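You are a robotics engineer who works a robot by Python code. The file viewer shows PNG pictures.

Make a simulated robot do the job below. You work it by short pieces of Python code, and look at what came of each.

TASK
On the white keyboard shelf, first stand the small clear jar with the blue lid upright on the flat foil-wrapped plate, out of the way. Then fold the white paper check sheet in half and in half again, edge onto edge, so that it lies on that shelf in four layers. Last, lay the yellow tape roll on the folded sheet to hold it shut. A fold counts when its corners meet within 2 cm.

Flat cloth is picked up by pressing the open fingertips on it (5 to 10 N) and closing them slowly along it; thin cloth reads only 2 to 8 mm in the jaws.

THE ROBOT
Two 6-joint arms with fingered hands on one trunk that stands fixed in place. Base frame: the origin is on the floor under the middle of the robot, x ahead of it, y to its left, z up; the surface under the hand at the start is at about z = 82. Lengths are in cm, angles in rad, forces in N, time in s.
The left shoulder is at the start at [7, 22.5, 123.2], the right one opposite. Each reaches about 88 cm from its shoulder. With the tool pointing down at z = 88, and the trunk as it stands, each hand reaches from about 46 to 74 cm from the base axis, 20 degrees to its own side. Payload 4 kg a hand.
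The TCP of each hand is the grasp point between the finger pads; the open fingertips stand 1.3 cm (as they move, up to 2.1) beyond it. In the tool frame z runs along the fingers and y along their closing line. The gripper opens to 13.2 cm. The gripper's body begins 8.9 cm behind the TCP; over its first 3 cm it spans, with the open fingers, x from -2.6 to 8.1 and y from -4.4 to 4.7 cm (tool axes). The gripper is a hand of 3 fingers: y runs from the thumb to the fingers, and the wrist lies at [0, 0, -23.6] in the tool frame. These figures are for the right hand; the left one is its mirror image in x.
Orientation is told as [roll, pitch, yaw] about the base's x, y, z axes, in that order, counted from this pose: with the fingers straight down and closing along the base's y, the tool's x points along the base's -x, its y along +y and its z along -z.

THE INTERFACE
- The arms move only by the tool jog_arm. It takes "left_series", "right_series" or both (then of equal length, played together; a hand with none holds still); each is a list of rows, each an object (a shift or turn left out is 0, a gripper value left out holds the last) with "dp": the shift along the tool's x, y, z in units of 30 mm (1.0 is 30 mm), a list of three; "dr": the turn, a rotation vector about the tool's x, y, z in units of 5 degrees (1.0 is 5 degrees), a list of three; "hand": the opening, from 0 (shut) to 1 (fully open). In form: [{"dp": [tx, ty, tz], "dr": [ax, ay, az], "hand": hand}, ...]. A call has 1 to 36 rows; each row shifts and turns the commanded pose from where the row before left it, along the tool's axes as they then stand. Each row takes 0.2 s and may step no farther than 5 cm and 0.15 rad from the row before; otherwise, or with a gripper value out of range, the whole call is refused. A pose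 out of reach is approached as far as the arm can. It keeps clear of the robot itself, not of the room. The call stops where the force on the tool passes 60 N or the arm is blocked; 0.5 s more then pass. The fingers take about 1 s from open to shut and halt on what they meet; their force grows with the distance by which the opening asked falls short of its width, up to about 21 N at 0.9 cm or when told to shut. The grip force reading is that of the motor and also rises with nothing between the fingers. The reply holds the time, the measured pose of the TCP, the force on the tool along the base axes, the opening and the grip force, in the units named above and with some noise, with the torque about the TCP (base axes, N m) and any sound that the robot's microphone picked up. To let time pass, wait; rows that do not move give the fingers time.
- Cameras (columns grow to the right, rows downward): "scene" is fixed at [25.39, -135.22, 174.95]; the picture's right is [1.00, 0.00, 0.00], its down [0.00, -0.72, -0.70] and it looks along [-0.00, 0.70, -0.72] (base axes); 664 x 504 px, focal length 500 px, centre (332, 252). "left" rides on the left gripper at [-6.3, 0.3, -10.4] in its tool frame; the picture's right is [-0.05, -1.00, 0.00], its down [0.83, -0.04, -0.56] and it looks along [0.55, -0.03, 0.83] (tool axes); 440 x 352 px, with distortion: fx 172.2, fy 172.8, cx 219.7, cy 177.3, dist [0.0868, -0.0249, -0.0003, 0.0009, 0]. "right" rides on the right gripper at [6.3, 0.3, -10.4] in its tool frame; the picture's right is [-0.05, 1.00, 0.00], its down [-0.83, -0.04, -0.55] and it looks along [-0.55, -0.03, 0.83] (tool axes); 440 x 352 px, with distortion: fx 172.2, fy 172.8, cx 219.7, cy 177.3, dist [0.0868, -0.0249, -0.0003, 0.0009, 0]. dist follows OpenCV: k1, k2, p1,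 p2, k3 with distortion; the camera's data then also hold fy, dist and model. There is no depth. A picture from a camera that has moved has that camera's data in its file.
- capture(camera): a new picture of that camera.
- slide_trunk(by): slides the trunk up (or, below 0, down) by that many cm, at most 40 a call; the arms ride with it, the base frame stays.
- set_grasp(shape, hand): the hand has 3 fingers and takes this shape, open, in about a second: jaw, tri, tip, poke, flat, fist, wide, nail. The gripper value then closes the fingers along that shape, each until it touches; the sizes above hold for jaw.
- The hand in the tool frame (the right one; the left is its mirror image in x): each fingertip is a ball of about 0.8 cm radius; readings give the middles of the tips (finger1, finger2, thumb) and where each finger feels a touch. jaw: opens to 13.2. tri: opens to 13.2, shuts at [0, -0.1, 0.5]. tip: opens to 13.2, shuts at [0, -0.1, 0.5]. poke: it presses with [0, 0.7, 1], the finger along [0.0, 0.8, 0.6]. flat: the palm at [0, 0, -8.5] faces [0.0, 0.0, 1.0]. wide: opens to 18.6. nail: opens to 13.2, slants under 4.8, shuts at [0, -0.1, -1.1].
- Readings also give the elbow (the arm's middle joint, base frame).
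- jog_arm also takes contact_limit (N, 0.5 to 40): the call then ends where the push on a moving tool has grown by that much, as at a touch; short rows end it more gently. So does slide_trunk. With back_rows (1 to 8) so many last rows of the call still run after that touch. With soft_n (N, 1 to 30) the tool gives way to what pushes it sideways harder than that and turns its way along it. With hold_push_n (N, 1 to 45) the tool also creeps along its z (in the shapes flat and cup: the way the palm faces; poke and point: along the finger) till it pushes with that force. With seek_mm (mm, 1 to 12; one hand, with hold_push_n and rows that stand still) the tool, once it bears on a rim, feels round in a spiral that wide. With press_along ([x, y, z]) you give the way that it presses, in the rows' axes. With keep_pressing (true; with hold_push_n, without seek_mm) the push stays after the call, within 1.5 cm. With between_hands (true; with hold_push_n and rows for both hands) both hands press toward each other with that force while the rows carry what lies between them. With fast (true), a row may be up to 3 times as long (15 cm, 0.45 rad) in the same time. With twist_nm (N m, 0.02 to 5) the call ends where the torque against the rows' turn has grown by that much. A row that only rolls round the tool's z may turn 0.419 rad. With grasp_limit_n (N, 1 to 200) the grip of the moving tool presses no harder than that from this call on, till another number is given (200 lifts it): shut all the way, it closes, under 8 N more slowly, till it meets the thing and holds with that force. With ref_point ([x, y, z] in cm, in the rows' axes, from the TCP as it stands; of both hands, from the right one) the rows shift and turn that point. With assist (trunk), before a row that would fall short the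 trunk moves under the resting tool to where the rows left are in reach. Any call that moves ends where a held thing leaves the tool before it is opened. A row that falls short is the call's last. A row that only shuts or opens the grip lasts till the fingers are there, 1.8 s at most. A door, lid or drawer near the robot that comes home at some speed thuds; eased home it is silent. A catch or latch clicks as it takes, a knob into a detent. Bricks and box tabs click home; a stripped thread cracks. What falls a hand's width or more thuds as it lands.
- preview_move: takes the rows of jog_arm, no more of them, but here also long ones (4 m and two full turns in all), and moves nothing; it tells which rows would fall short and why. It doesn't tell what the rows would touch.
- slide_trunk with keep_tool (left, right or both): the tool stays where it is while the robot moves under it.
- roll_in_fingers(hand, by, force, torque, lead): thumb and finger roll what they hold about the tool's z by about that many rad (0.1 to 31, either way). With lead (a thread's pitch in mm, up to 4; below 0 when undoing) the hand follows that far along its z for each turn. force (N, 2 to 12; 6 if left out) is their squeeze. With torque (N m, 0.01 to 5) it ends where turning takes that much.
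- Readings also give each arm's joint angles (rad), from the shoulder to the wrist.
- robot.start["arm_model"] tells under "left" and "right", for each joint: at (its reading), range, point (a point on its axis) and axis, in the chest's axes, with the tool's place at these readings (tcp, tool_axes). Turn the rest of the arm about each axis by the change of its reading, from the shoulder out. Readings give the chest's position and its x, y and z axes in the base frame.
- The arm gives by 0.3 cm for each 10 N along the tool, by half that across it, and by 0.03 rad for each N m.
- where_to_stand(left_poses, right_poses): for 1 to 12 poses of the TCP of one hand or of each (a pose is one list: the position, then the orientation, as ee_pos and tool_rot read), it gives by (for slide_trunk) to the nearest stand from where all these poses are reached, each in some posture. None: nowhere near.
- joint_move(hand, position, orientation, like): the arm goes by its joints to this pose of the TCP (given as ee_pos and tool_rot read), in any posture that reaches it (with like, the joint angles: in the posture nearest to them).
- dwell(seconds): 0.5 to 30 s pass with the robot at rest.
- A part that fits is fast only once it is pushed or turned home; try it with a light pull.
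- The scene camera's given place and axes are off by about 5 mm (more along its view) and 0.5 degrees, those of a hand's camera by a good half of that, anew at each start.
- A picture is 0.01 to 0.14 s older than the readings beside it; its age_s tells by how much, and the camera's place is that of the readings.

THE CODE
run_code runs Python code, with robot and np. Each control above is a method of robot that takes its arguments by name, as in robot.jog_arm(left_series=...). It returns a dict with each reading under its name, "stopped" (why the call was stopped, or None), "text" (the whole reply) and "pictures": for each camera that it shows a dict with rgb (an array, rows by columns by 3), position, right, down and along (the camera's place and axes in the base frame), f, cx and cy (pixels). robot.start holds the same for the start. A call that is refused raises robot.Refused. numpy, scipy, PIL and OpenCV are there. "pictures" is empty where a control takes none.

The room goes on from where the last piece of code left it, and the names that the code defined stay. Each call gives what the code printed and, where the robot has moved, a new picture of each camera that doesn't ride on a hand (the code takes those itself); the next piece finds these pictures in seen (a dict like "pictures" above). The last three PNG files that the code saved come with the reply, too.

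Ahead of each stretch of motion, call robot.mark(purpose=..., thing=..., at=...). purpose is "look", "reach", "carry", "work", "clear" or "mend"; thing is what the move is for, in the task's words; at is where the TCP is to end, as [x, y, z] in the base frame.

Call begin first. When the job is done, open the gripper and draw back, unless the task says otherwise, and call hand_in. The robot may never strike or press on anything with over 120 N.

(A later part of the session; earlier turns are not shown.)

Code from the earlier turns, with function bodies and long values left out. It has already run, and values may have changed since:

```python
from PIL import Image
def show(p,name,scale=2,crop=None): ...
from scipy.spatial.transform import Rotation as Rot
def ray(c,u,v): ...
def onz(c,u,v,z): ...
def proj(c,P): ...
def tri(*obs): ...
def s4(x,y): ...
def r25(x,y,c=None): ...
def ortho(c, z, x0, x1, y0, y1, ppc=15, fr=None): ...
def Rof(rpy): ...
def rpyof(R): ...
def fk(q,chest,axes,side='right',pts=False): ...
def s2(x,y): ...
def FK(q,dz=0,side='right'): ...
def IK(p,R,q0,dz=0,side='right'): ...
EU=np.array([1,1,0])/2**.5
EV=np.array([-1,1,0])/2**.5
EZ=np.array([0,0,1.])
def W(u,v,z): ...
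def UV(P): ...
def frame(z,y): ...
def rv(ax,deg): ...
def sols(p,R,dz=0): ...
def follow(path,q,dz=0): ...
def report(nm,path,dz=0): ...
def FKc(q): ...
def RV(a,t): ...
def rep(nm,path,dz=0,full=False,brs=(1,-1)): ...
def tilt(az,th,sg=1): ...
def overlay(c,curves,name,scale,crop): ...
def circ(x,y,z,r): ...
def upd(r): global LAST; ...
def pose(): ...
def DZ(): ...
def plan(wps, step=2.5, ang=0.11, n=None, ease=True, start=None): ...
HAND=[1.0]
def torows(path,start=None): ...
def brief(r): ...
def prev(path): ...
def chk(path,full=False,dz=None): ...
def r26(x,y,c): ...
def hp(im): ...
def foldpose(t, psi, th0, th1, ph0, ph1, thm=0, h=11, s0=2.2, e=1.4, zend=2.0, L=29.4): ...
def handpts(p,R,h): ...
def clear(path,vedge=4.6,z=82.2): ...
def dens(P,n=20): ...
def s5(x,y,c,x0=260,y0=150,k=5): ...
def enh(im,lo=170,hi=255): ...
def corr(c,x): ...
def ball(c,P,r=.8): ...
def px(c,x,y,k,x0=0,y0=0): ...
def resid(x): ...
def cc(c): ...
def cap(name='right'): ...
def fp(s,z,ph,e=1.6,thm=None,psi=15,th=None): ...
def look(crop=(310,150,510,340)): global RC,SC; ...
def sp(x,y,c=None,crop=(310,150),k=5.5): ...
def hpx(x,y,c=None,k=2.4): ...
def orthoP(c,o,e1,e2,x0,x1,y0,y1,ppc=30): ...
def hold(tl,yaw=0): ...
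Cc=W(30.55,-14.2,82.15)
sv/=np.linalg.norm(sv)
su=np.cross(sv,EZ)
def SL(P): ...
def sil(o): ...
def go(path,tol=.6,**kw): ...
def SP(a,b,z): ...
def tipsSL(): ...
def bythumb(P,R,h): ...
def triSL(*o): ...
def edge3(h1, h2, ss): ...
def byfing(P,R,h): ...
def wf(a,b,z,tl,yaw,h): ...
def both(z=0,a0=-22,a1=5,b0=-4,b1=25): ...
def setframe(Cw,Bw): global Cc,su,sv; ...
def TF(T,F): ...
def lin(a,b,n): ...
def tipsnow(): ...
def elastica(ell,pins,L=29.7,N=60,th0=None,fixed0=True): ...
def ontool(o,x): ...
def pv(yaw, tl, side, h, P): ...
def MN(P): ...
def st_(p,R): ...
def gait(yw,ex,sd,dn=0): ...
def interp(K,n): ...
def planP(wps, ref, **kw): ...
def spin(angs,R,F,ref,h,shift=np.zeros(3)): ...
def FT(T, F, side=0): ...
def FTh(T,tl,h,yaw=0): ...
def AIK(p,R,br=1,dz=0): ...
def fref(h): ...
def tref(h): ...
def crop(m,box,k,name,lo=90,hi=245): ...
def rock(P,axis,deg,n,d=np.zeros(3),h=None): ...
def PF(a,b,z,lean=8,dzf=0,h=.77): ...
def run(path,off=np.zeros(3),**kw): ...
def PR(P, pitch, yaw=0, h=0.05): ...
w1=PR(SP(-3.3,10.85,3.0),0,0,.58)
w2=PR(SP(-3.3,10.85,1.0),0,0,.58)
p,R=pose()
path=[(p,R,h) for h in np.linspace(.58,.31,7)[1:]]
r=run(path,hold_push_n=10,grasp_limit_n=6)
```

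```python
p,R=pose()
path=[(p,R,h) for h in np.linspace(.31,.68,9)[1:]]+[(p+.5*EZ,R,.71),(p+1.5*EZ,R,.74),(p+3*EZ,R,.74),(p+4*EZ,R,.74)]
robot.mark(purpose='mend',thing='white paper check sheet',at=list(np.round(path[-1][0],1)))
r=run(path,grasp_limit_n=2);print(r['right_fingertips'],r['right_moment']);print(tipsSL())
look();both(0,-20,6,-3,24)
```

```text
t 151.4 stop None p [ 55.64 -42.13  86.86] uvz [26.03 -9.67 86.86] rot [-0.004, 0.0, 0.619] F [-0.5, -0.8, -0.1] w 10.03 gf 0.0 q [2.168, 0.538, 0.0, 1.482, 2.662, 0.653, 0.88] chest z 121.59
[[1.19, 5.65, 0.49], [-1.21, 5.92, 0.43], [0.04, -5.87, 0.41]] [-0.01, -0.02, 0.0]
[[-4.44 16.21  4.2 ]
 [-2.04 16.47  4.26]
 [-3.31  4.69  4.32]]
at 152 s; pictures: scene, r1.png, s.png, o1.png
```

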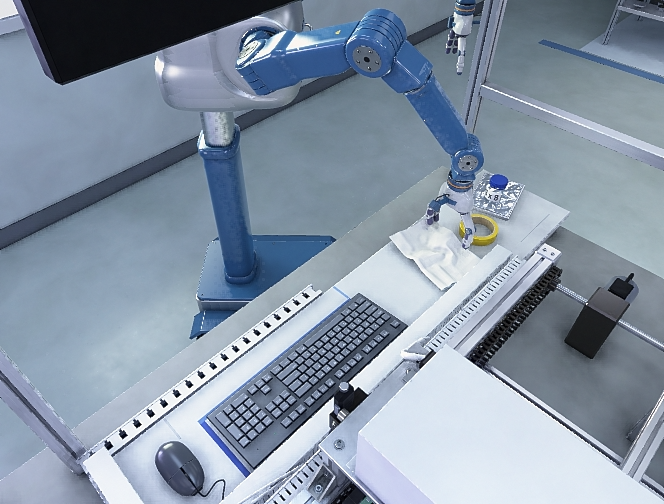

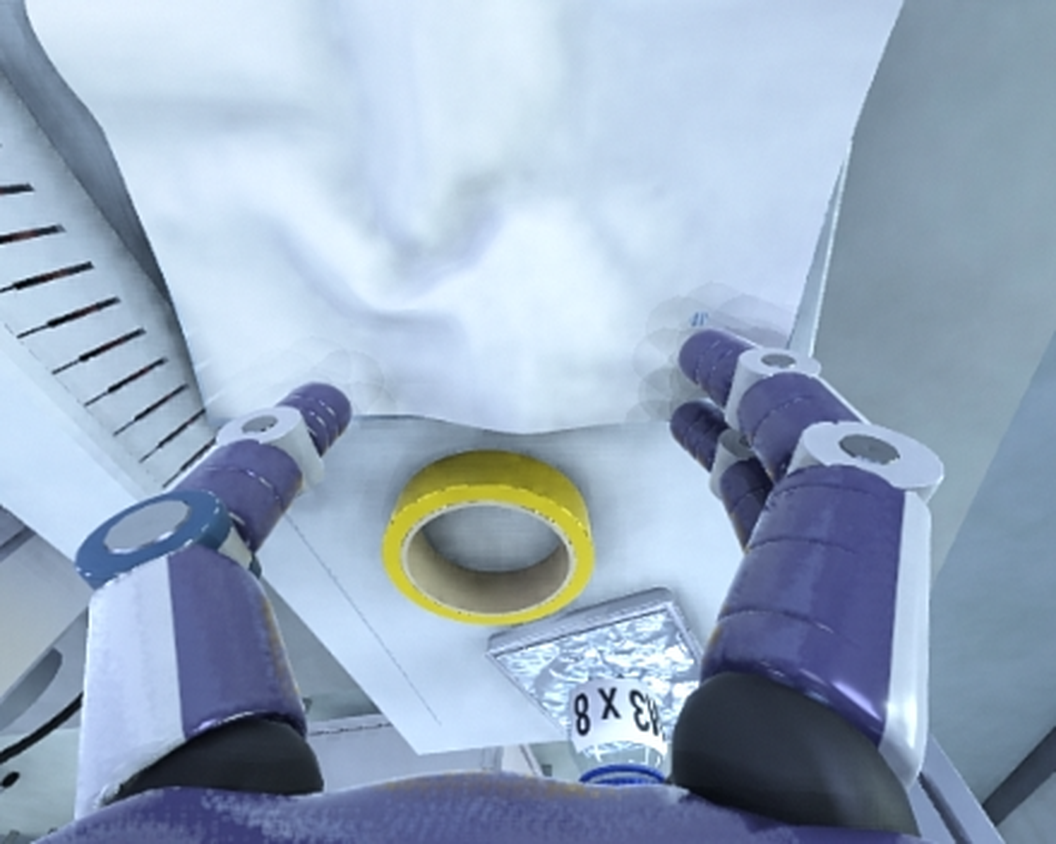

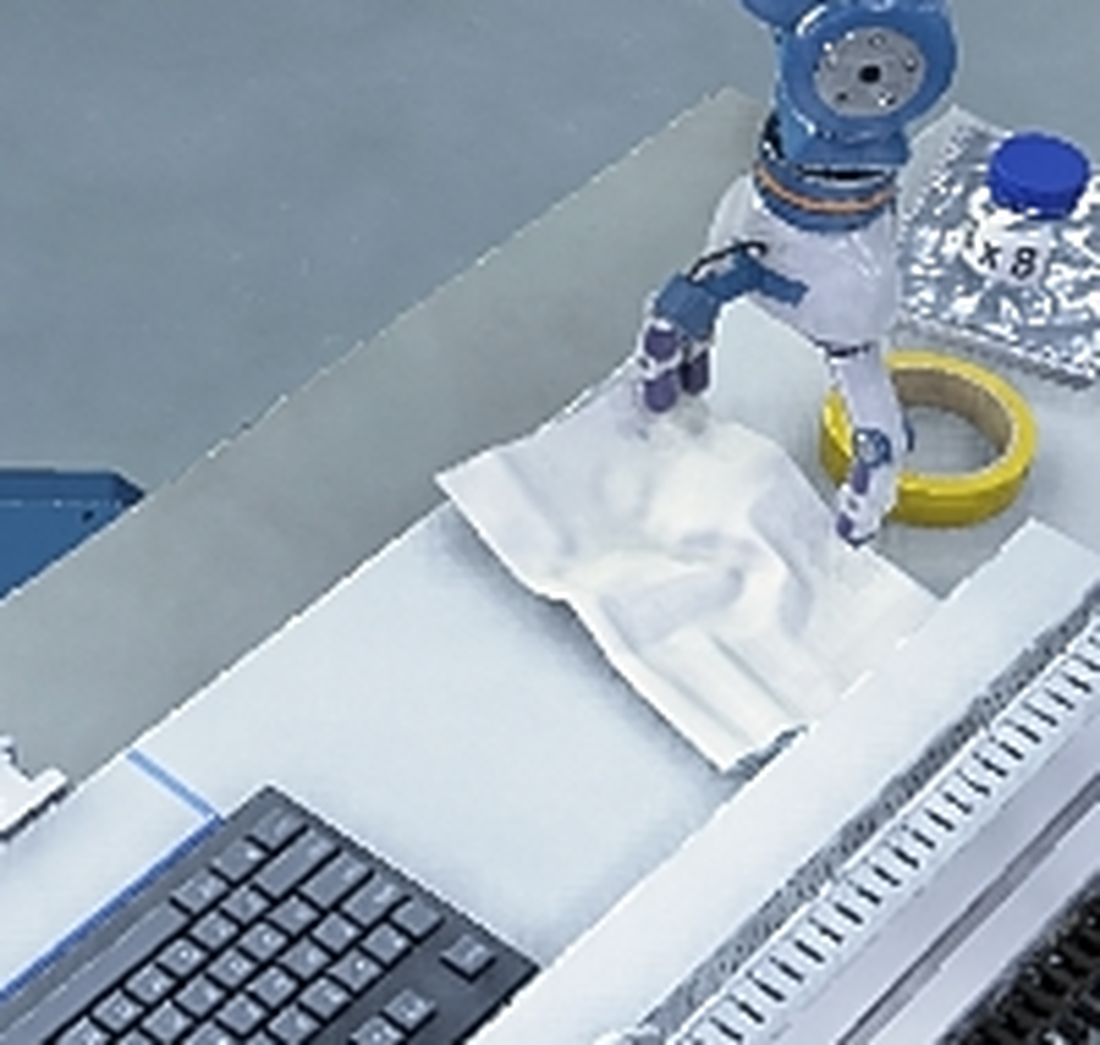

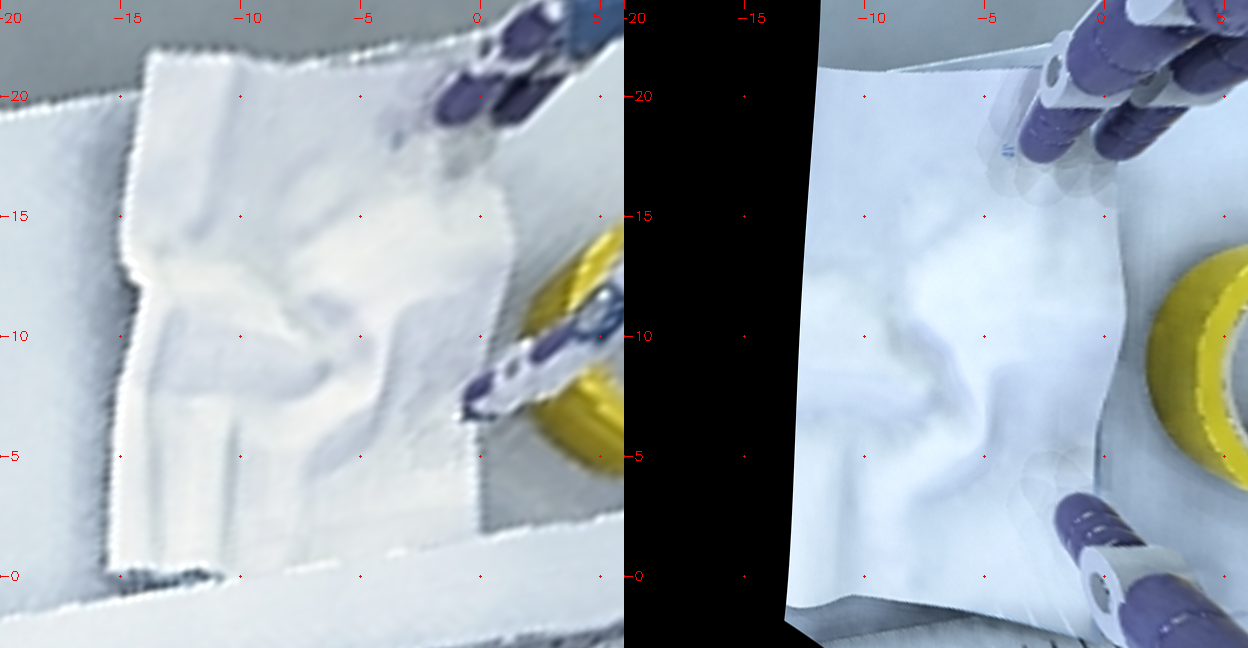

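```python
def HB(u,v,z,psi,roll,yaw=0,h=.05):
    # tool z toward the duct, psi from straight down; roll 0 = fingers on the robot's side/below, -180 = fingers on the duct's side/top
    d=rv(EZ,yaw)@EV;t=np.radians(psi)
    R=frame(-EZ*np.cos(t)-d*np.sin(t),d*np.cos(t)-EZ*np.sin(t))@Rot.from_rotvec([0,0,np.radians(roll)]).as_matrix()
    return (W(u,v,82.15+z),R,h)
def qq(w,dz=None):
    o=AIK(w[0],w[1],1,DZ() if dz is None else dz);return '%s m%.2f %s'%(np.round(o[0],2),o[1],UV(o[2]))
for u in (19,22):
  for a in [(10,2,75,180),(3,0.5,75,180),(3,0.5,65,180),(0,9,60,180),(-4,17,45,180),(-4,17,45,90),(-4,17,45,0),(-6,5,45,0),(-7,6,30,0),(-10.5,7,0,0),(-12.5,6.5,-15,0),(-14,5,-20,0),(-15,3,20,0)]:
    print(u,a,qq(HB(u,*a)))
```

```text
19 (10, 2, 75, 180) [ 1.49 -0.36  2.23  1.11  1.67  0.66] m0.04 [ 36.3   24.07 115.58]
19 (3, 0.5, 75, 180) [ 1.53 -0.03  2.12  0.79  1.74  0.44] m0.26 [ 30.39  14.94 116.49]
19 (3, 0.5, 65, 180) [1.66 0.03 2.23 0.67 1.59 0.39] m0.28 [ 29.28  13.3  120.7 ]
19 (0, 9, 60, 180) [2.07 0.35 2.45 0.49 1.49 0.06] m0.07 [ 19.49   9.23 132.8 ]
19 (-4, 17, 45, 180) [ 2.77  1.1   2.44  0.73  1.28 -1.01] m0.07 [ -7.22  10.75 133.9 ]
19 (-4, 17, 45, 90) [ 2.77  1.1   2.44  0.73  1.28 -2.58] m0.07 [ -7.22  10.75 133.9 ]
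19 (-4, 17, 45, 0) [2.77 1.1  2.44 0.73 1.28 2.13] m0.07 [ -7.22  10.75 133.9 ]
19 (-6, 5, 45, 0) [2.22 0.73 2.22 0.45 1.06 2.72] m0.28 [  7.07   6.76 133.17]
19 (-7, 6, 30, 0) [2.42 0.9  2.12 0.86 0.79 2.17] m0.40 [  0.31   8.01 134.25]
19 (-10.5, 7, 0, 0) [2.33 0.79 1.56 2.36 0.75 0.78] m0.50 [  4.29   7.5  134.61]
19 (-12.5, 6.5, -15, 0) [2.04 0.68 1.1  2.89 1.11 0.34] m-0.02 [  9.76   5.78 129.81]
19 (-14, 5, -20, 0) [1.82 0.63 0.78 3.07 1.32 0.22] m-0.21 [ 12.23   5.12 124.55]
19 (-15, 3, 20, 0) [2.23 0.78 1.66 1.6  0.45 1.49] m0.74 [  5.51   6.69 132.84]
22 (10, 2, 75, 180) [ 1.55 -0.48  2.18  1.18  1.55  0.61] m-0.08 [ 37.82  27.28 117.39]
22 (3, 0.5, 75, 180) [ 1.56 -0.13  2.08  0.88  1.65  0.42] m0.27 [ 32.76  17.48 117.6 ]
22 (3, 0.5, 65, 180) [ 1.69 -0.1   2.19  0.77  1.48  0.4 ] m0.30 [ 32.19  16.4  121.77]
22 (0, 9, 60, 180) [2.08 0.11 2.4  0.63 1.35 0.18] m0.12 [ 25.7   13.45 133.85]
22 (-4, 17, 45, 180) [ 2.64  0.65  2.39  0.82  1.02 -0.67] m0.12 [  4.16  12.33 142.29]
22 (-4, 17, 45, 90) [ 2.64  0.65  2.39  0.82  1.02 -2.24] m0.12 [  4.16  12.33 142.29]
22 (-4, 17, 45, 0) [2.64 0.65 2.39 0.82 1.02 2.47] m0.12 [  4.16  12.33 142.29]
22 (-6, 5, 45, 0) [2.18 0.51 2.18 0.54 0.98 2.87] m0.14 [ 13.76   8.07 134.55]
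22 (-7, 6, 30, 0) [2.35 0.68 2.08 0.91 0.67 2.33] m0.44 [  7.13   8.33 136.6 ]
22 (-10.5, 7, 0, 0) [2.27 0.68 1.52 2.5  0.72 0.74] m0.36 [  7.97   7.55 135.01]
22 (-12.5, 6.5, -15, 0) [2.   0.61 1.05 2.96 1.13 0.35] m-0.10 [ 12.24   5.95 129.31]
22 (-14, 5, -20, 0) [1.77 0.57 0.71 3.13 1.35 0.25] m-0.26 [ 14.24   5.42 123.5 ]
22 (-15, 3, 20, 0) [2.18 0.66 1.62 1.72 0.4  1.48] m0.79 [  9.39   6.86 133.2 ]
at 152 s; pictures: none, as the robot has not moved
```

```python
p,R=pose();h=HAND[0]
w1=PR(SP(-7,9.6,5.0),0,0,h);w2=PR(SP(-11.3,8.3,3.6),0,0,h);w3=PR(SP(-11.5,8.1,1.12),0,0,h)
pa=plan([w1,w2,w3],step=1.5);chk(pa)
robot.mark(purpose='reach',thing='white paper check sheet',at=list(np.round(pa[-1][0],1)))
r=go(pa);print(tipsSL())
# the drag: the packet's centre goes to uv (17.8,-3.1), turned square
p,R=pose();c0=SP(-7.6,10.5,0);c1=W(17.8,-3.1,82.15);Q=rv(EZ,9.4)
tgt=(c1+Q@(p-c0),Q@R,h);pb=plan([tgt],step=1.0,ang=.05);chk(pb)
robot.mark(purpose='work',thing='white paper check sheet',at=list(np.round(tgt[0],1)))
if r['right_force'][2]<12:
    r=go(pb,hold_push_n=4)
    setframe(c1+Q@(Cc-c0),c1+Q@(Cc+21*sv-c0));print(tipsSL())
look();both(0,-20,6,-3,24)
```

```text
rows 10 margin 0.21@0 top elbow uvz [ 10.08   7.32 134.18] end q [2.16 0.78 1.5  2.43 0.62 0.86]
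t 154.1 stop None p [ 50.34 -48.84  83.49] uvz [ 17.54 -10.66  83.49] rot [0.006, 0.002, 0.624] F [-0.2, 0.1, 0.9] w 9.69 gf 1.6 q [2.166, 0.782, 0.0, 1.497, 2.443, 0.635, 0.852] chest z 121.59
[[-12.65  13.7    0.85]
 [-10.16  13.76   0.92]
 [-11.45   2.39   0.96]]
rows 8 margin 0.45@0 top elbow uvz [  3.24   6.5  131.72] end q [2.37 1.05 1.76 1.91 0.71 1.03]
t 156.3 stop None p [ 44.26 -47.8   83.38] uvz [13.97 -5.63 83.38] rot [0.013, -0.002, 0.786] F [0.8, -0.5, 7.0] w 8.8 gf 0.5 q [2.36, 1.035, 0.0, 1.747, 1.946, 0.698, 1.011] chest z 121.6
len 21.0 angle -0.0 [ 25.4  -13.6   82.15] [25.4   7.4  82.15]
[[-12.61  13.04   0.78]
 [-10.24  13.19   0.74]
 [-11.44   2.44   0.67]]
at 156 s; pictures: scene, r1.png, s.png, o1.png
```

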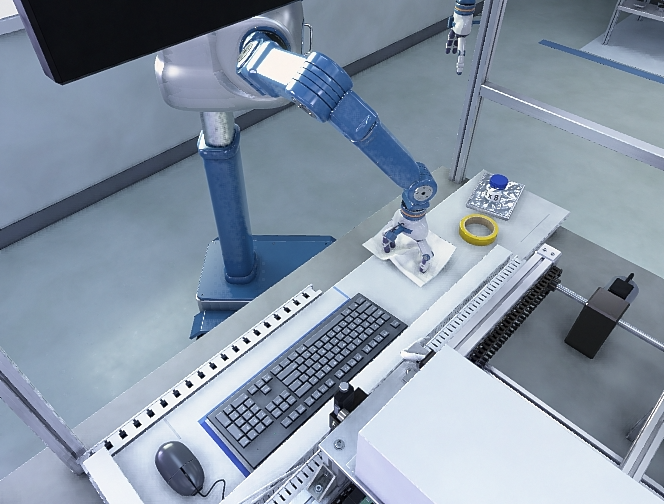

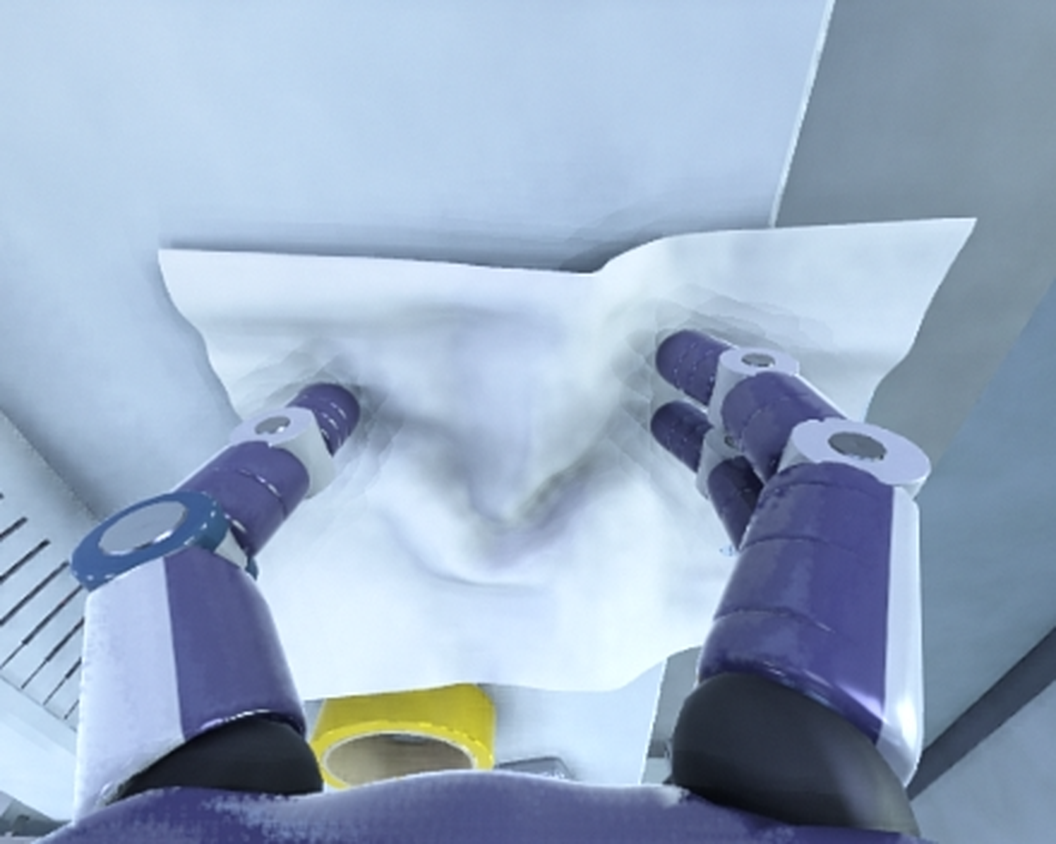

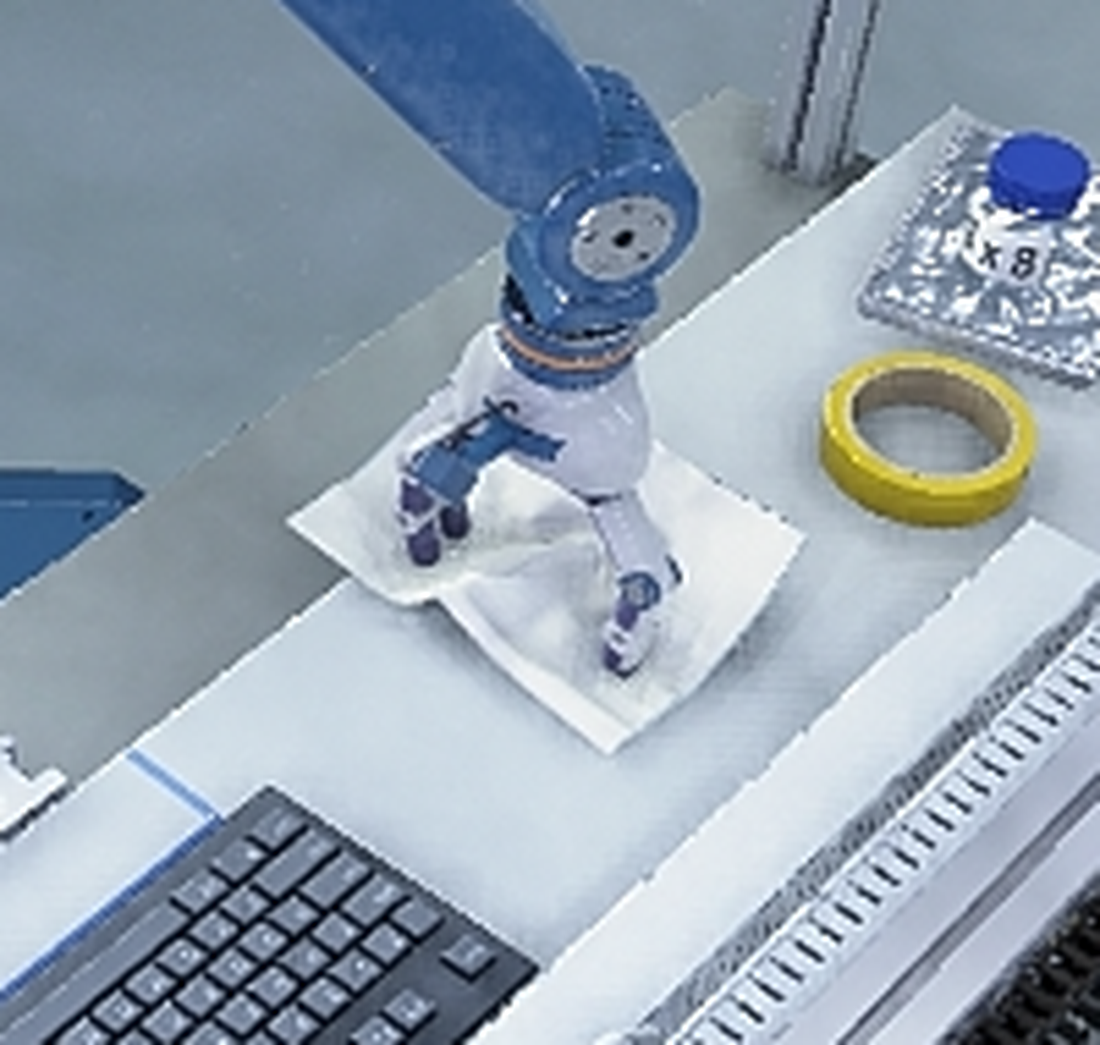

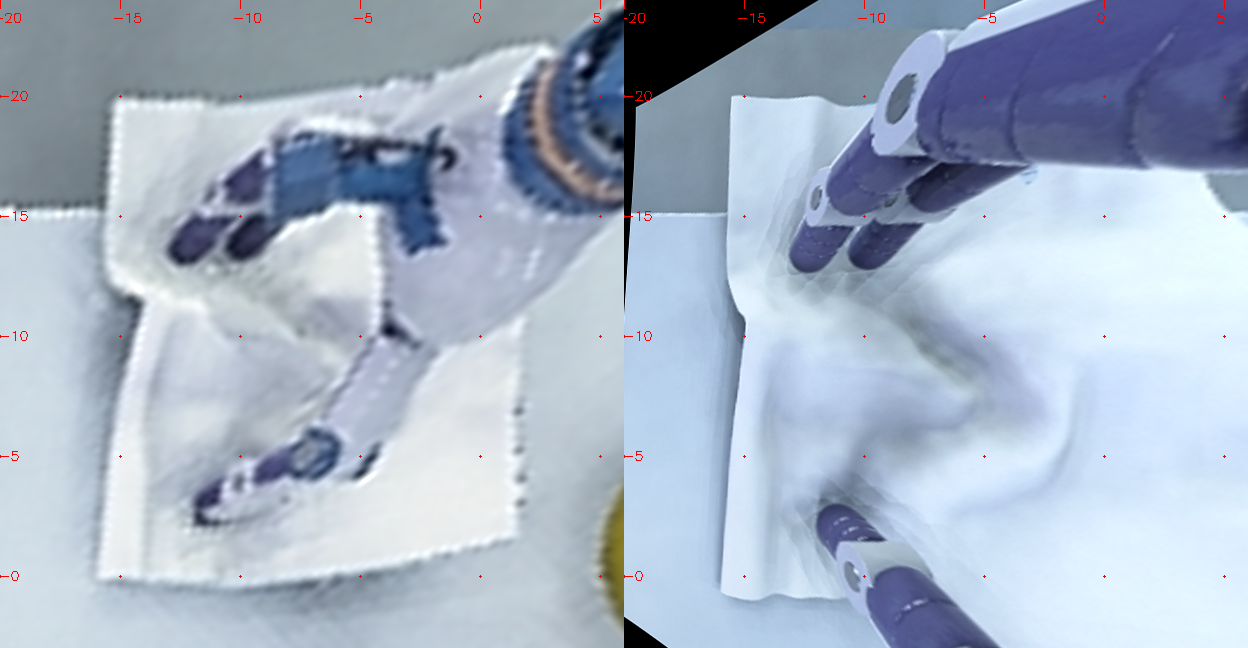

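```python
p,R=pose()
pre=[(p,R,.76),(p+.5*EZ,R,.80)]
ws=[(p+3.2*EZ+.2*EV,R,.80),HB(15.5,-1,8.5,20,-45,0,.55),HB(17,5,8.5,45,-105,0,.3),HB(17.6,10,6,65,-160,0,.3),HB(17.6,10.6,1.5,72,-180,0,.3)]
HAND[0]=.80
pa=plan(ws,step=2.6,ang=.125,start=pre[-1][:2],n=34)
path=pre+pa;chk(path)
rows=torows(path);print(max(np.linalg.norm(x['dr'])*np.radians(5) for x in rows),max(np.linalg.norm(x['dp'])*3 for x in rows))
print(np.round([x[2] for x in path],2))
print([round(handpts(*x)[:,2].min()-82.15,1) for x in path])
print(robot.preview_move(right_series=rows)['text'][:400])
```

```text
rows 36 margin -0.10@12 top elbow uvz [  7.51   7.78 135.53] end q [ 1.48 -0.33  2.27  1.05  1.68  0.69]
0.12881588278710965 1.1258862347998218
[0.76 0.8  0.8  0.8  0.8  0.79 0.77 0.74 0.7  0.67 0.63 0.59 0.55 0.52 0.5  0.47 0.44 0.41 0.38 0.35 0.32 0.3  0.3  0.3  0.3  0.3  0.3  0.3  0.3
 0.3  0.3  0.3  0.3  0.3  0.3  0.3 ]
[np.float64(0.7), np.float64(1.2), np.float64(1.4), np.float64(2.1), np.float64(3.2), np.float64(4.1), np.float64(4.7), np.float64(5.2), np.float64(5.7), np.float64(6.2), np.float64(6.5), np.float64(6.7), np.float64(6.7), np.float64(6.7), np.float64(6.8), np.float64(6.9), np.float64(7.0), np.float64(7.2), np.float64(7.4), np.float64(7.5), np.float64(7.7), np.float64(7.6), np.float64(7.3), np.float64(6.8), np.float64(6.4), np.float64(5.8), np.float64(5.1), np.float64(4.4), np.float64(3.5), np.float64(2.7), np.float64(1.6), np.float64(0.3), np.float64(-0.7), np.float64(-1.5), np.float64(-1.9), np.float64(-2.1)]
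right hand would fall short: row 22, 29, 30, 31, 32, 33, 34, 35 (row 22: joint 3 at its end (1 is at the shoulder); short by 0.6 cm and 0.105 rad; another posture of the arm reaches the last pose; with assist the robot looks for a place from which the rows are in reach)
right fingertips at the last pose, as now bent (base frame): [[37.4, -34.2, 87.9], [35.8, -35.9, 88.0], [34.3, -32.7, 77.7]]
at 156 s; pictures: scene
```

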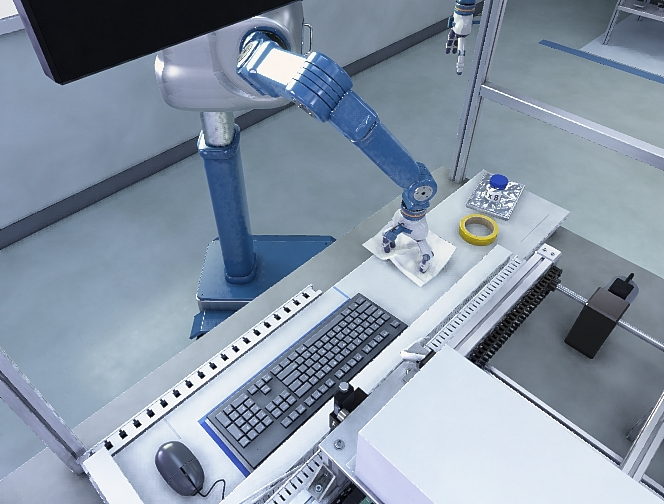

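```python
chk(path,full=True)
def prev(path,start=None):
    t=robot.preview_move(right_series=torows(path,start))['text'];print(t.split('\n')[0][:330])
for um,uf,vf,psi in [(23,17.6,9.5,72),(24,17.6,9.5,78),(23,18.5,9.2,68)]:
    ws=[(p+3.2*EZ+.6*EU,R,.80),HB(um-3,-3,7.5,18,-45,0,.55),HB(um,1,7.5,45,-105,0,.3),HB(um-2,7.5,5.5,psi-5,-160,0,.3),HB(uf,vf,1.5,psi,-180,0,.3)]
    pa=plan(ws,step=2.6,ang=.125,start=pre[-1][:2],n=34);path=pre+pa;chk(path);prev(path)
```

```text
[[  2.36   1.03   1.74   1.95   0.7    1.     0.61  -2.55   7.5  130.77]
 [  2.38   1.05   1.75   1.94   0.72   1.01   0.59  -3.02   7.68 130.83]
 [  2.39   1.05   1.75   1.93   0.73   1.01   0.58  -3.24   7.77 130.85]
 [  2.42   1.07   1.76   1.91   0.76   1.02   0.54  -3.93   8.03 130.88]
 [  2.48   1.1    1.78   1.88   0.81   1.03   0.49  -4.99   8.46 130.86]
 [  2.52   1.13   1.8    1.84   0.86   1.04   0.44  -5.95   8.84 130.73]
 [  2.57   1.17   1.85   1.74   0.9    1.05   0.39  -7.04   9.27 130.4 ]
 [  2.64   1.22   1.91   1.62   0.96   1.04   0.33  -8.42   9.79 129.65]
 [  2.71   1.3    1.99   1.48   1.05   1.02   0.25 -10.16  10.42 128.09]
 [  2.81   1.43   2.06   1.32   1.19   0.97   0.16 -12.28  11.28 124.75]
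 [  2.89   1.57   2.14   1.18   1.33   0.89  -0.02 -13.57  12.11 120.69]
 [  2.88   1.57   2.21   1.1    1.34   0.86  -0.06 -13.58  12.12 120.65]
 [  2.85   1.57   2.27   1.01   1.33   0.82  -0.1  -13.59  12.14 120.58]
 [  2.83   1.57   2.32   0.94   1.37   0.76  -0.07 -13.61  12.15 120.52]
 [  2.81   1.57   2.36   0.87   1.4    0.7   -0.02 -13.62  12.17 120.45]
 [  2.68   1.32   2.41   0.84   1.26   0.82   0.11 -10.46  10.38 127.06]
 [  2.58   1.15   2.45   0.78   1.2    0.91   0.07  -6.65   9.27 130.99]
 [  2.51   1.01   2.48   0.71   1.19   0.98   0.03  -2.98   8.58 133.32]
 [  2.44   0.89   2.52   0.64   1.2    1.04  -0.     0.66   8.15 134.75]
 [  2.37   0.78   2.55   0.57   1.24   1.08  -0.04   4.2    7.9  135.46]
 [  2.3    0.69   2.58   0.5    1.29   1.11  -0.06   7.51   7.78 135.53]
 [  2.23   0.58   2.6    0.46   1.34   1.14  -0.08  11.23   7.96 135.3 ]
 [  2.16   0.35   2.6    0.52   1.35   1.24  -0.09  18.38   9.95 135.4 ]
 [  2.1    0.15   2.6    0.59   1.35   1.3   -0.09  24.49  12.82 134.39]
 [  2.03  -0.03   2.59   0.66   1.34   1.34  -0.08  29.34  16.15 132.65]
 [  1.97  -0.18   2.58   0.74   1.34   1.35  -0.07  32.89  19.45 130.52]
 [  1.91  -0.3    2.56   0.82   1.35   1.32  -0.05  35.21  22.23 128.28]
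 [  1.84  -0.37   2.54   0.88   1.38   1.26  -0.03  36.54  24.09 126.07]
 [  1.77  -0.4    2.51   0.94   1.44   1.17  -0.    37.12  24.86 123.94]
 [  1.71  -0.41   2.48   0.97   1.5    1.07  -0.    37.24  24.91 122.03]
 [  1.65  -0.4    2.43   1.02   1.54   0.96  -0.    37.21  24.9  120.25]
 [  1.59  -0.38   2.38   1.04   1.58   0.87   0.02  36.88  24.39 118.5 ]
 [  1.54  -0.36   2.33   1.05   1.62   0.79   0.04  36.47  23.87 117.05]
 [  1.51  -0.35   2.3    1.05   1.65   0.74   0.06  36.12  23.49 116.01]
 [  1.49  -0.33   2.28   1.05   1.67   0.7    0.07  35.89  23.26 115.4 ]
 [  1.48  -0.33   2.27   1.05   1.68   0.69   0.07  35.81  23.19 115.19]]
rows 36 margin -0.10@12 top elbow uvz [  7.51   7.78 135.53] end q [ 1.48 -0.33  2.27  1.05  1.68  0.69]
rows 36 margin 0.01@28 top elbow uvz [ 13.4   10.83 139.58] end q [ 1.49 -0.27  2.26  1.    1.7   0.66]
every row is in reach
rows 36 margin -0.05@28 top elbow uvz [ 13.45  11.11 139.96] end q [ 1.42 -0.26  2.18  1.07  1.8   0.65]
right hand would fall short: row 27, 28, 29, 30, 31, 32, 33, 34, 35 (row 27: the arm would meet the robot's body; short by 0.7 cm and 0.087 rad; another posture of the arm reaches the last pose; with assist the robot looks for a place from which the rows are in reach)
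rows 36 margin 0.02@29 top elbow uvz [ 13.19  10.78 139.57] end q [ 1.57 -0.29  2.3   0.96  1.6   0.64]
every row is in reach
at 156 s; pictures: scene
```

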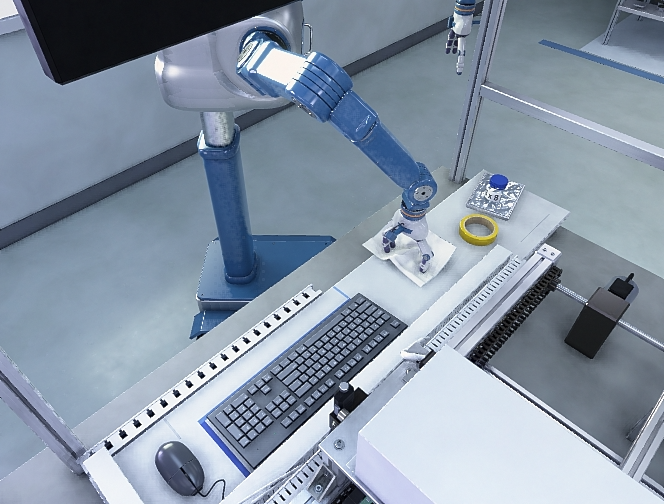

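```python
um,uf,vf,psi=23,17.6,9.5,72
ws=[(p+3.6*EZ+.6*EU,R,.80),HB(20,-3,8,18,-45,0,.55),HB(23,1,8,45,-105,0,.3),HB(20.8,7.7,6.3,66,-160,0,.3),HB(uf,vf,1.5,psi,-180,0,.3)]
pa=plan(ws,step=2.6,ang=.125,start=pre[-1][:2],n=30);path=pre+pa;chk(path);prev(path)
def boxd(x,lo,hi):
    H=handpts(*x);d=np.maximum(np.maximum(np.array(lo)-H[:,:3],H[:,:3]-np.array(hi)),0);return round(float((np.linalg.norm(d,axis=1)-H[:,3]).min()),1)
print([boxd(x,(9.5,-14,82),(25.5,7.2,85.3)) for x in path])
rows=torows(path);print(max(np.linalg.norm(x['dr'])*np.radians(5) for x in rows))
```

```text
rows 32 margin -0.02@25 top elbow uvz [ 12.43  10.86 139.93] end q [ 1.49 -0.27  2.26  1.    1.7   0.66]
right hand would fall short: row 25, 26, 27, 28, 29, 30, 31 (row 25: the arm would meet the robot's body; short by 0.4 cm and 0.052 rad; another posture of the arm reaches the last pose; with assist the robot looks for a place from which the rows are in reach)
[-0.9, -0.9, -0.9, -0.8, -0.2, 0.7, 1.2, 1.6, 2.0, 2.3, 2.4, 2.3, 2.4, 2.5, 2.6, 2.8, 2.9, 3.1, 3.3, 3.0, 2.7, 2.2, 1.8, 1.1, 0.7, 0.3, 0.6, 1.1, 1.5, 1.0, 0.6, 0.5]
0.14687597812321052
at 156 s; pictures: scene
```

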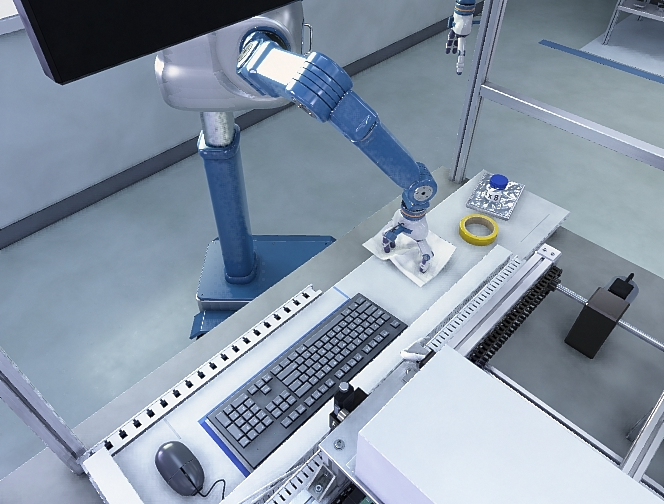

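```python
for w4,w5 in [(HB(19.6,7.4,6,65,-160,0,.3),HB(17.6,9.4,1.5,72,-180,0,.3)),(HB(20.8,7.5,6,66,-160,5,.3),HB(17.8,9.4,1.5,72,-180,3,.3))]:
    ws=[(p+3.6*EZ+.6*EU,R,.80),HB(20,-3,8,18,-45,0,.55),HB(22.5,1,7.8,45,-105,0,.3),w4,w5]
    pa=plan(ws,step=2.6,ang=.125,start=pre[-1][:2],n=31);path=pre+pa;chk(path);prev(path)
    print([boxd(x,(9.5,-14,82),(25.5,7.2,85.3)) for x in path][18:])
```

```text
rows 33 margin 0.07@25 top elbow uvz [ 13.46  10.98 139.78] end q [ 1.5  -0.27  2.26  1.    1.7   0.65]
every row is in reach
[3.0, 3.0, 2.7, 2.3, 1.8, 1.3, 0.7, 0.2, -0.0, 0.4, 0.9, 1.3, 0.8, 0.5, 0.4]
rows 33 margin 0.07@25 top elbow uvz [ 13.59  10.97 139.71] end q [ 1.48 -0.22  2.27  0.92  1.77  0.64]
every row is in reach
[3.1, 3.0, 2.6, 2.2, 1.8, 1.3, 0.7, 0.3, 0.0, 0.5, 1.0, 1.3, 0.8, 0.5, 0.4]
at 156 s; pictures: scene
```

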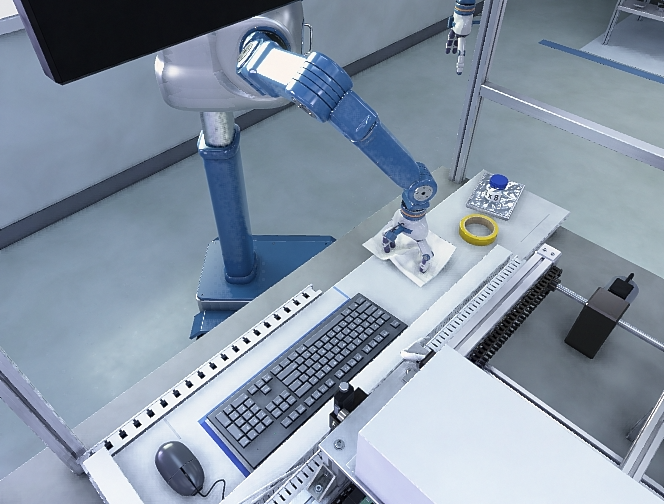

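```python
ws=[(p+3.6*EZ+.6*EU,R,.80),HB(20,-3,8,18,-45,0,.55),HB(22.5,1,7.8,45,-105,0,.3),HB(19.6,7.4,6,65,-160,0,.3),HB(17.6,9.4,1.5,72,-180,0,.3)]
pa=plan(ws,step=2.6,ang=.125,start=pre[-1][:2],n=31);path=pre+pa
# close in few steps of over 0.3 cm, high above the paper
hh=np.array([x[2] for x in path]);hh[2:10]=.80;hh[10:20]=np.linspace(.80,.3,11)[1:];hh[20:]=.3
path=[(a,b,h_) for (a,b,_),h_ in zip(path,hh)]
print([boxd(x,(9.5,-14,82),(25.5,7.2,85.3)) for x in path])
robot.mark(purpose='reach',thing='white paper check sheet',at=list(np.round(path[-1][0],1)))
r=go(path,off=-.2*EZ);print(r['right_fingertips']);print(tipsSL());look()
```

```text
[-0.9, -0.9, -0.9, -0.8, -0.4, 0.6, 1.1, 1.5, 1.9, 2.0, 2.2, 2.1, 2.2, 2.3, 2.4, 2.6, 2.7, 2.9, 3.0, 3.0, 2.7, 2.3, 1.8, 1.3, 0.7, 0.2, -0.0, 0.4, 0.9, 1.3, 0.8, 0.5, 0.4]
t 163.9 stop None p [ 36.04 -34.45  83.44] uvz [17.6   9.62 83.44] rot [1.269, 0.001, -2.356] F [-0.8, -0.4, -0.1] w 3.95 gf 0.0 q [1.48, -0.272, 0.0, 2.25, 1.009, 1.71, 0.654] chest z 121.49
[[1.18, 2.74, 0.5], [-1.19, 2.79, 0.48], [0.06, -2.87, 0.39]]
[[-6.62 21.93  3.76]
 [-8.99 21.94  3.81]
 [-7.74 23.7  -1.57]]
at 164 s; pictures: scene, r1.png, s.png
```

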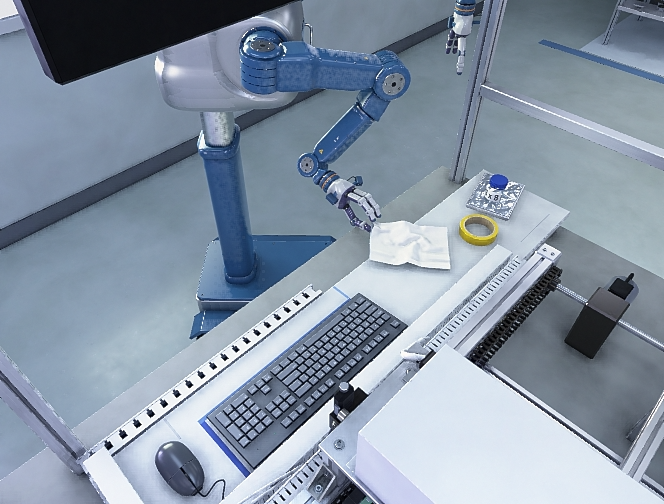

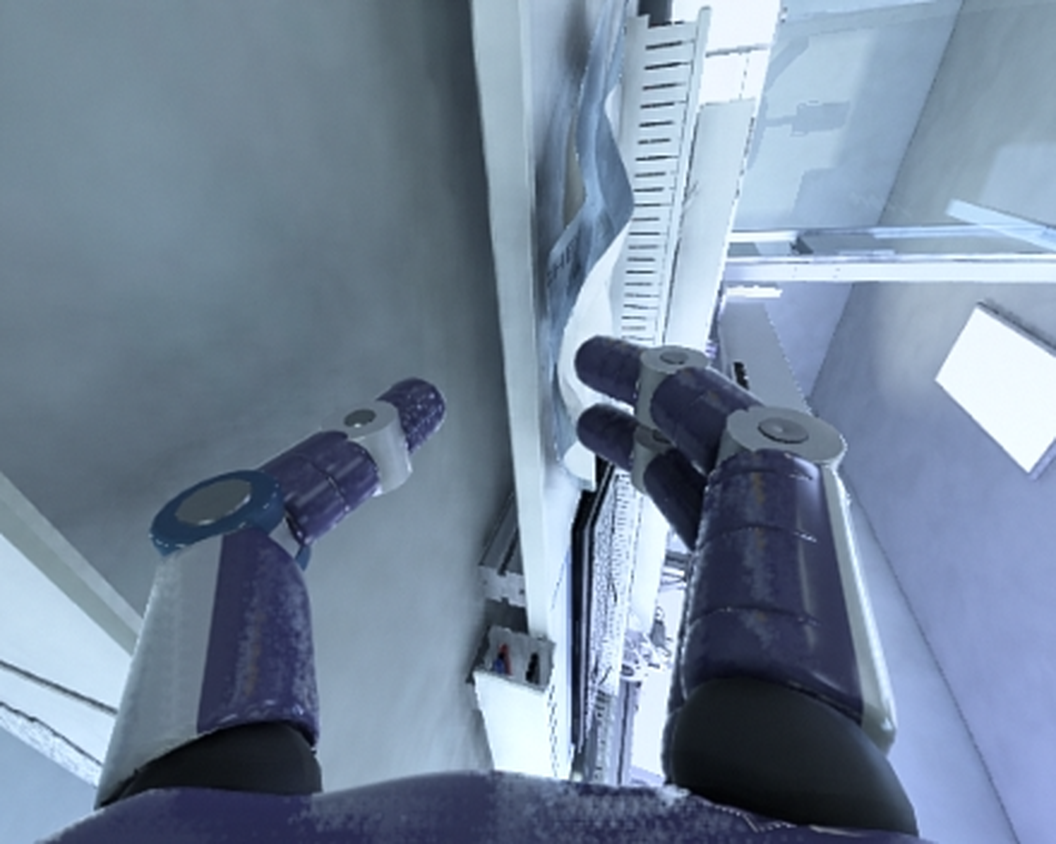

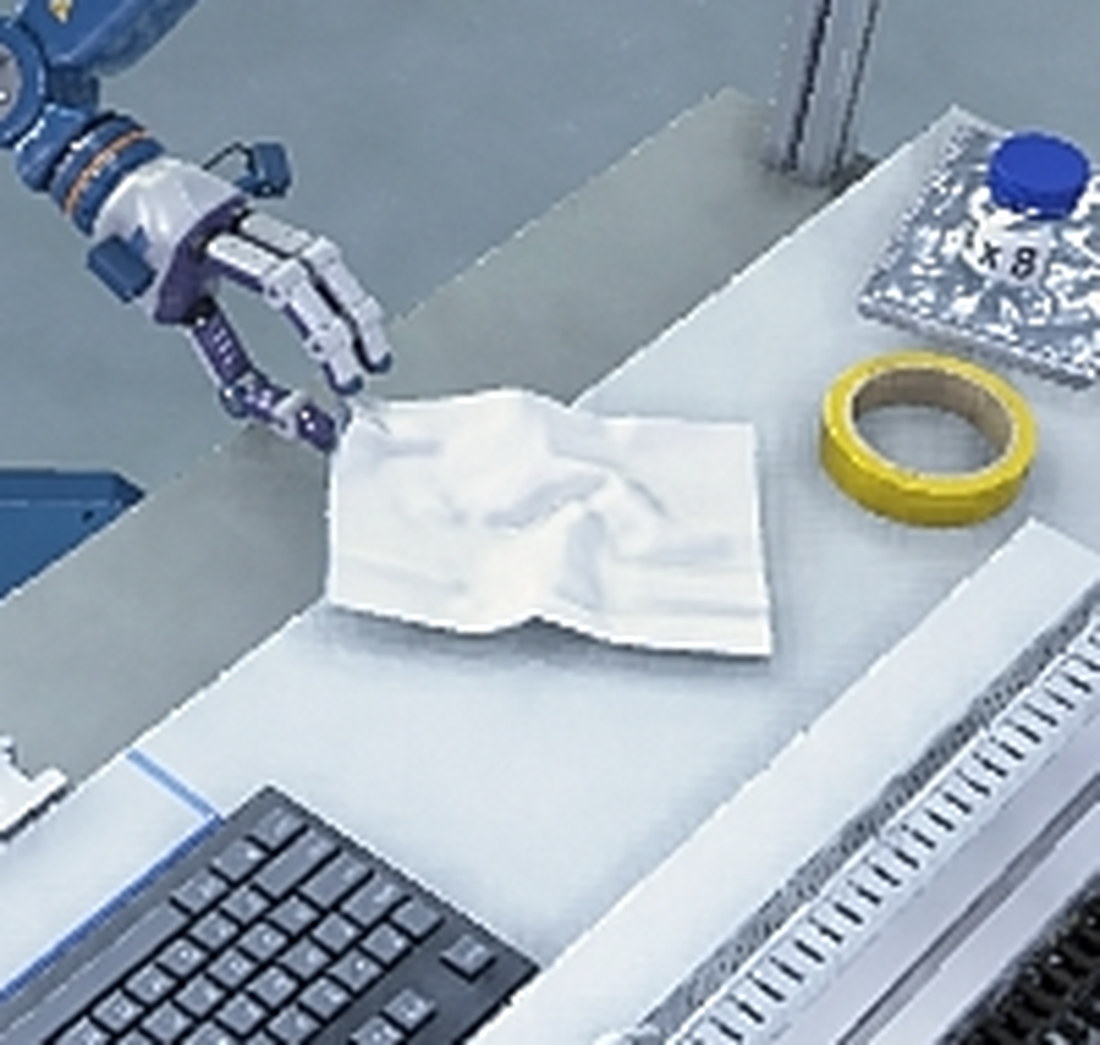

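```python
for nm,xy,z in [('rim far',(770,656),.6),('rim near',(329,600),1.2),('free far',(753,425),.8),('free near',(356,400),1.5),('rim kink',(540,618),1.8),('free ridge',(515,392),3)]:
    c,x,y=sp(*xy);print(nm,UV(onz(c,x,y,82.15+z)))
ims=[robot.capture(camera='scene')['pictures']['scene']['rgb'].astype(float) for i in range(6)]
crop(np.mean(ims,0),(345,195,460,280),10,'s.png',90,250)
ims=[robot.capture(camera='right')['pictures']['right']['rgb'].astype(float) for i in range(5)]
m=np.mean(ims,0);im=np.clip((m[0:230,190:300]-60)/190*255,0,255).astype(np.uint8);Image.fromarray(np.rot90(im)).resize((230*6,110*6),Image.BICUBIC).save('r1.png')
```

```text
rim far [ 18.8  -15.55  82.75]
rim near [ 6.87  0.58 83.35]
free far [30.66 -6.02 82.95]
free near [17.68  8.51 83.65]
rim kink [12.33 -7.3  83.95]
free ridge [22.25  2.4  85.15]
at 164 s; pictures: s.png, r1.png
```

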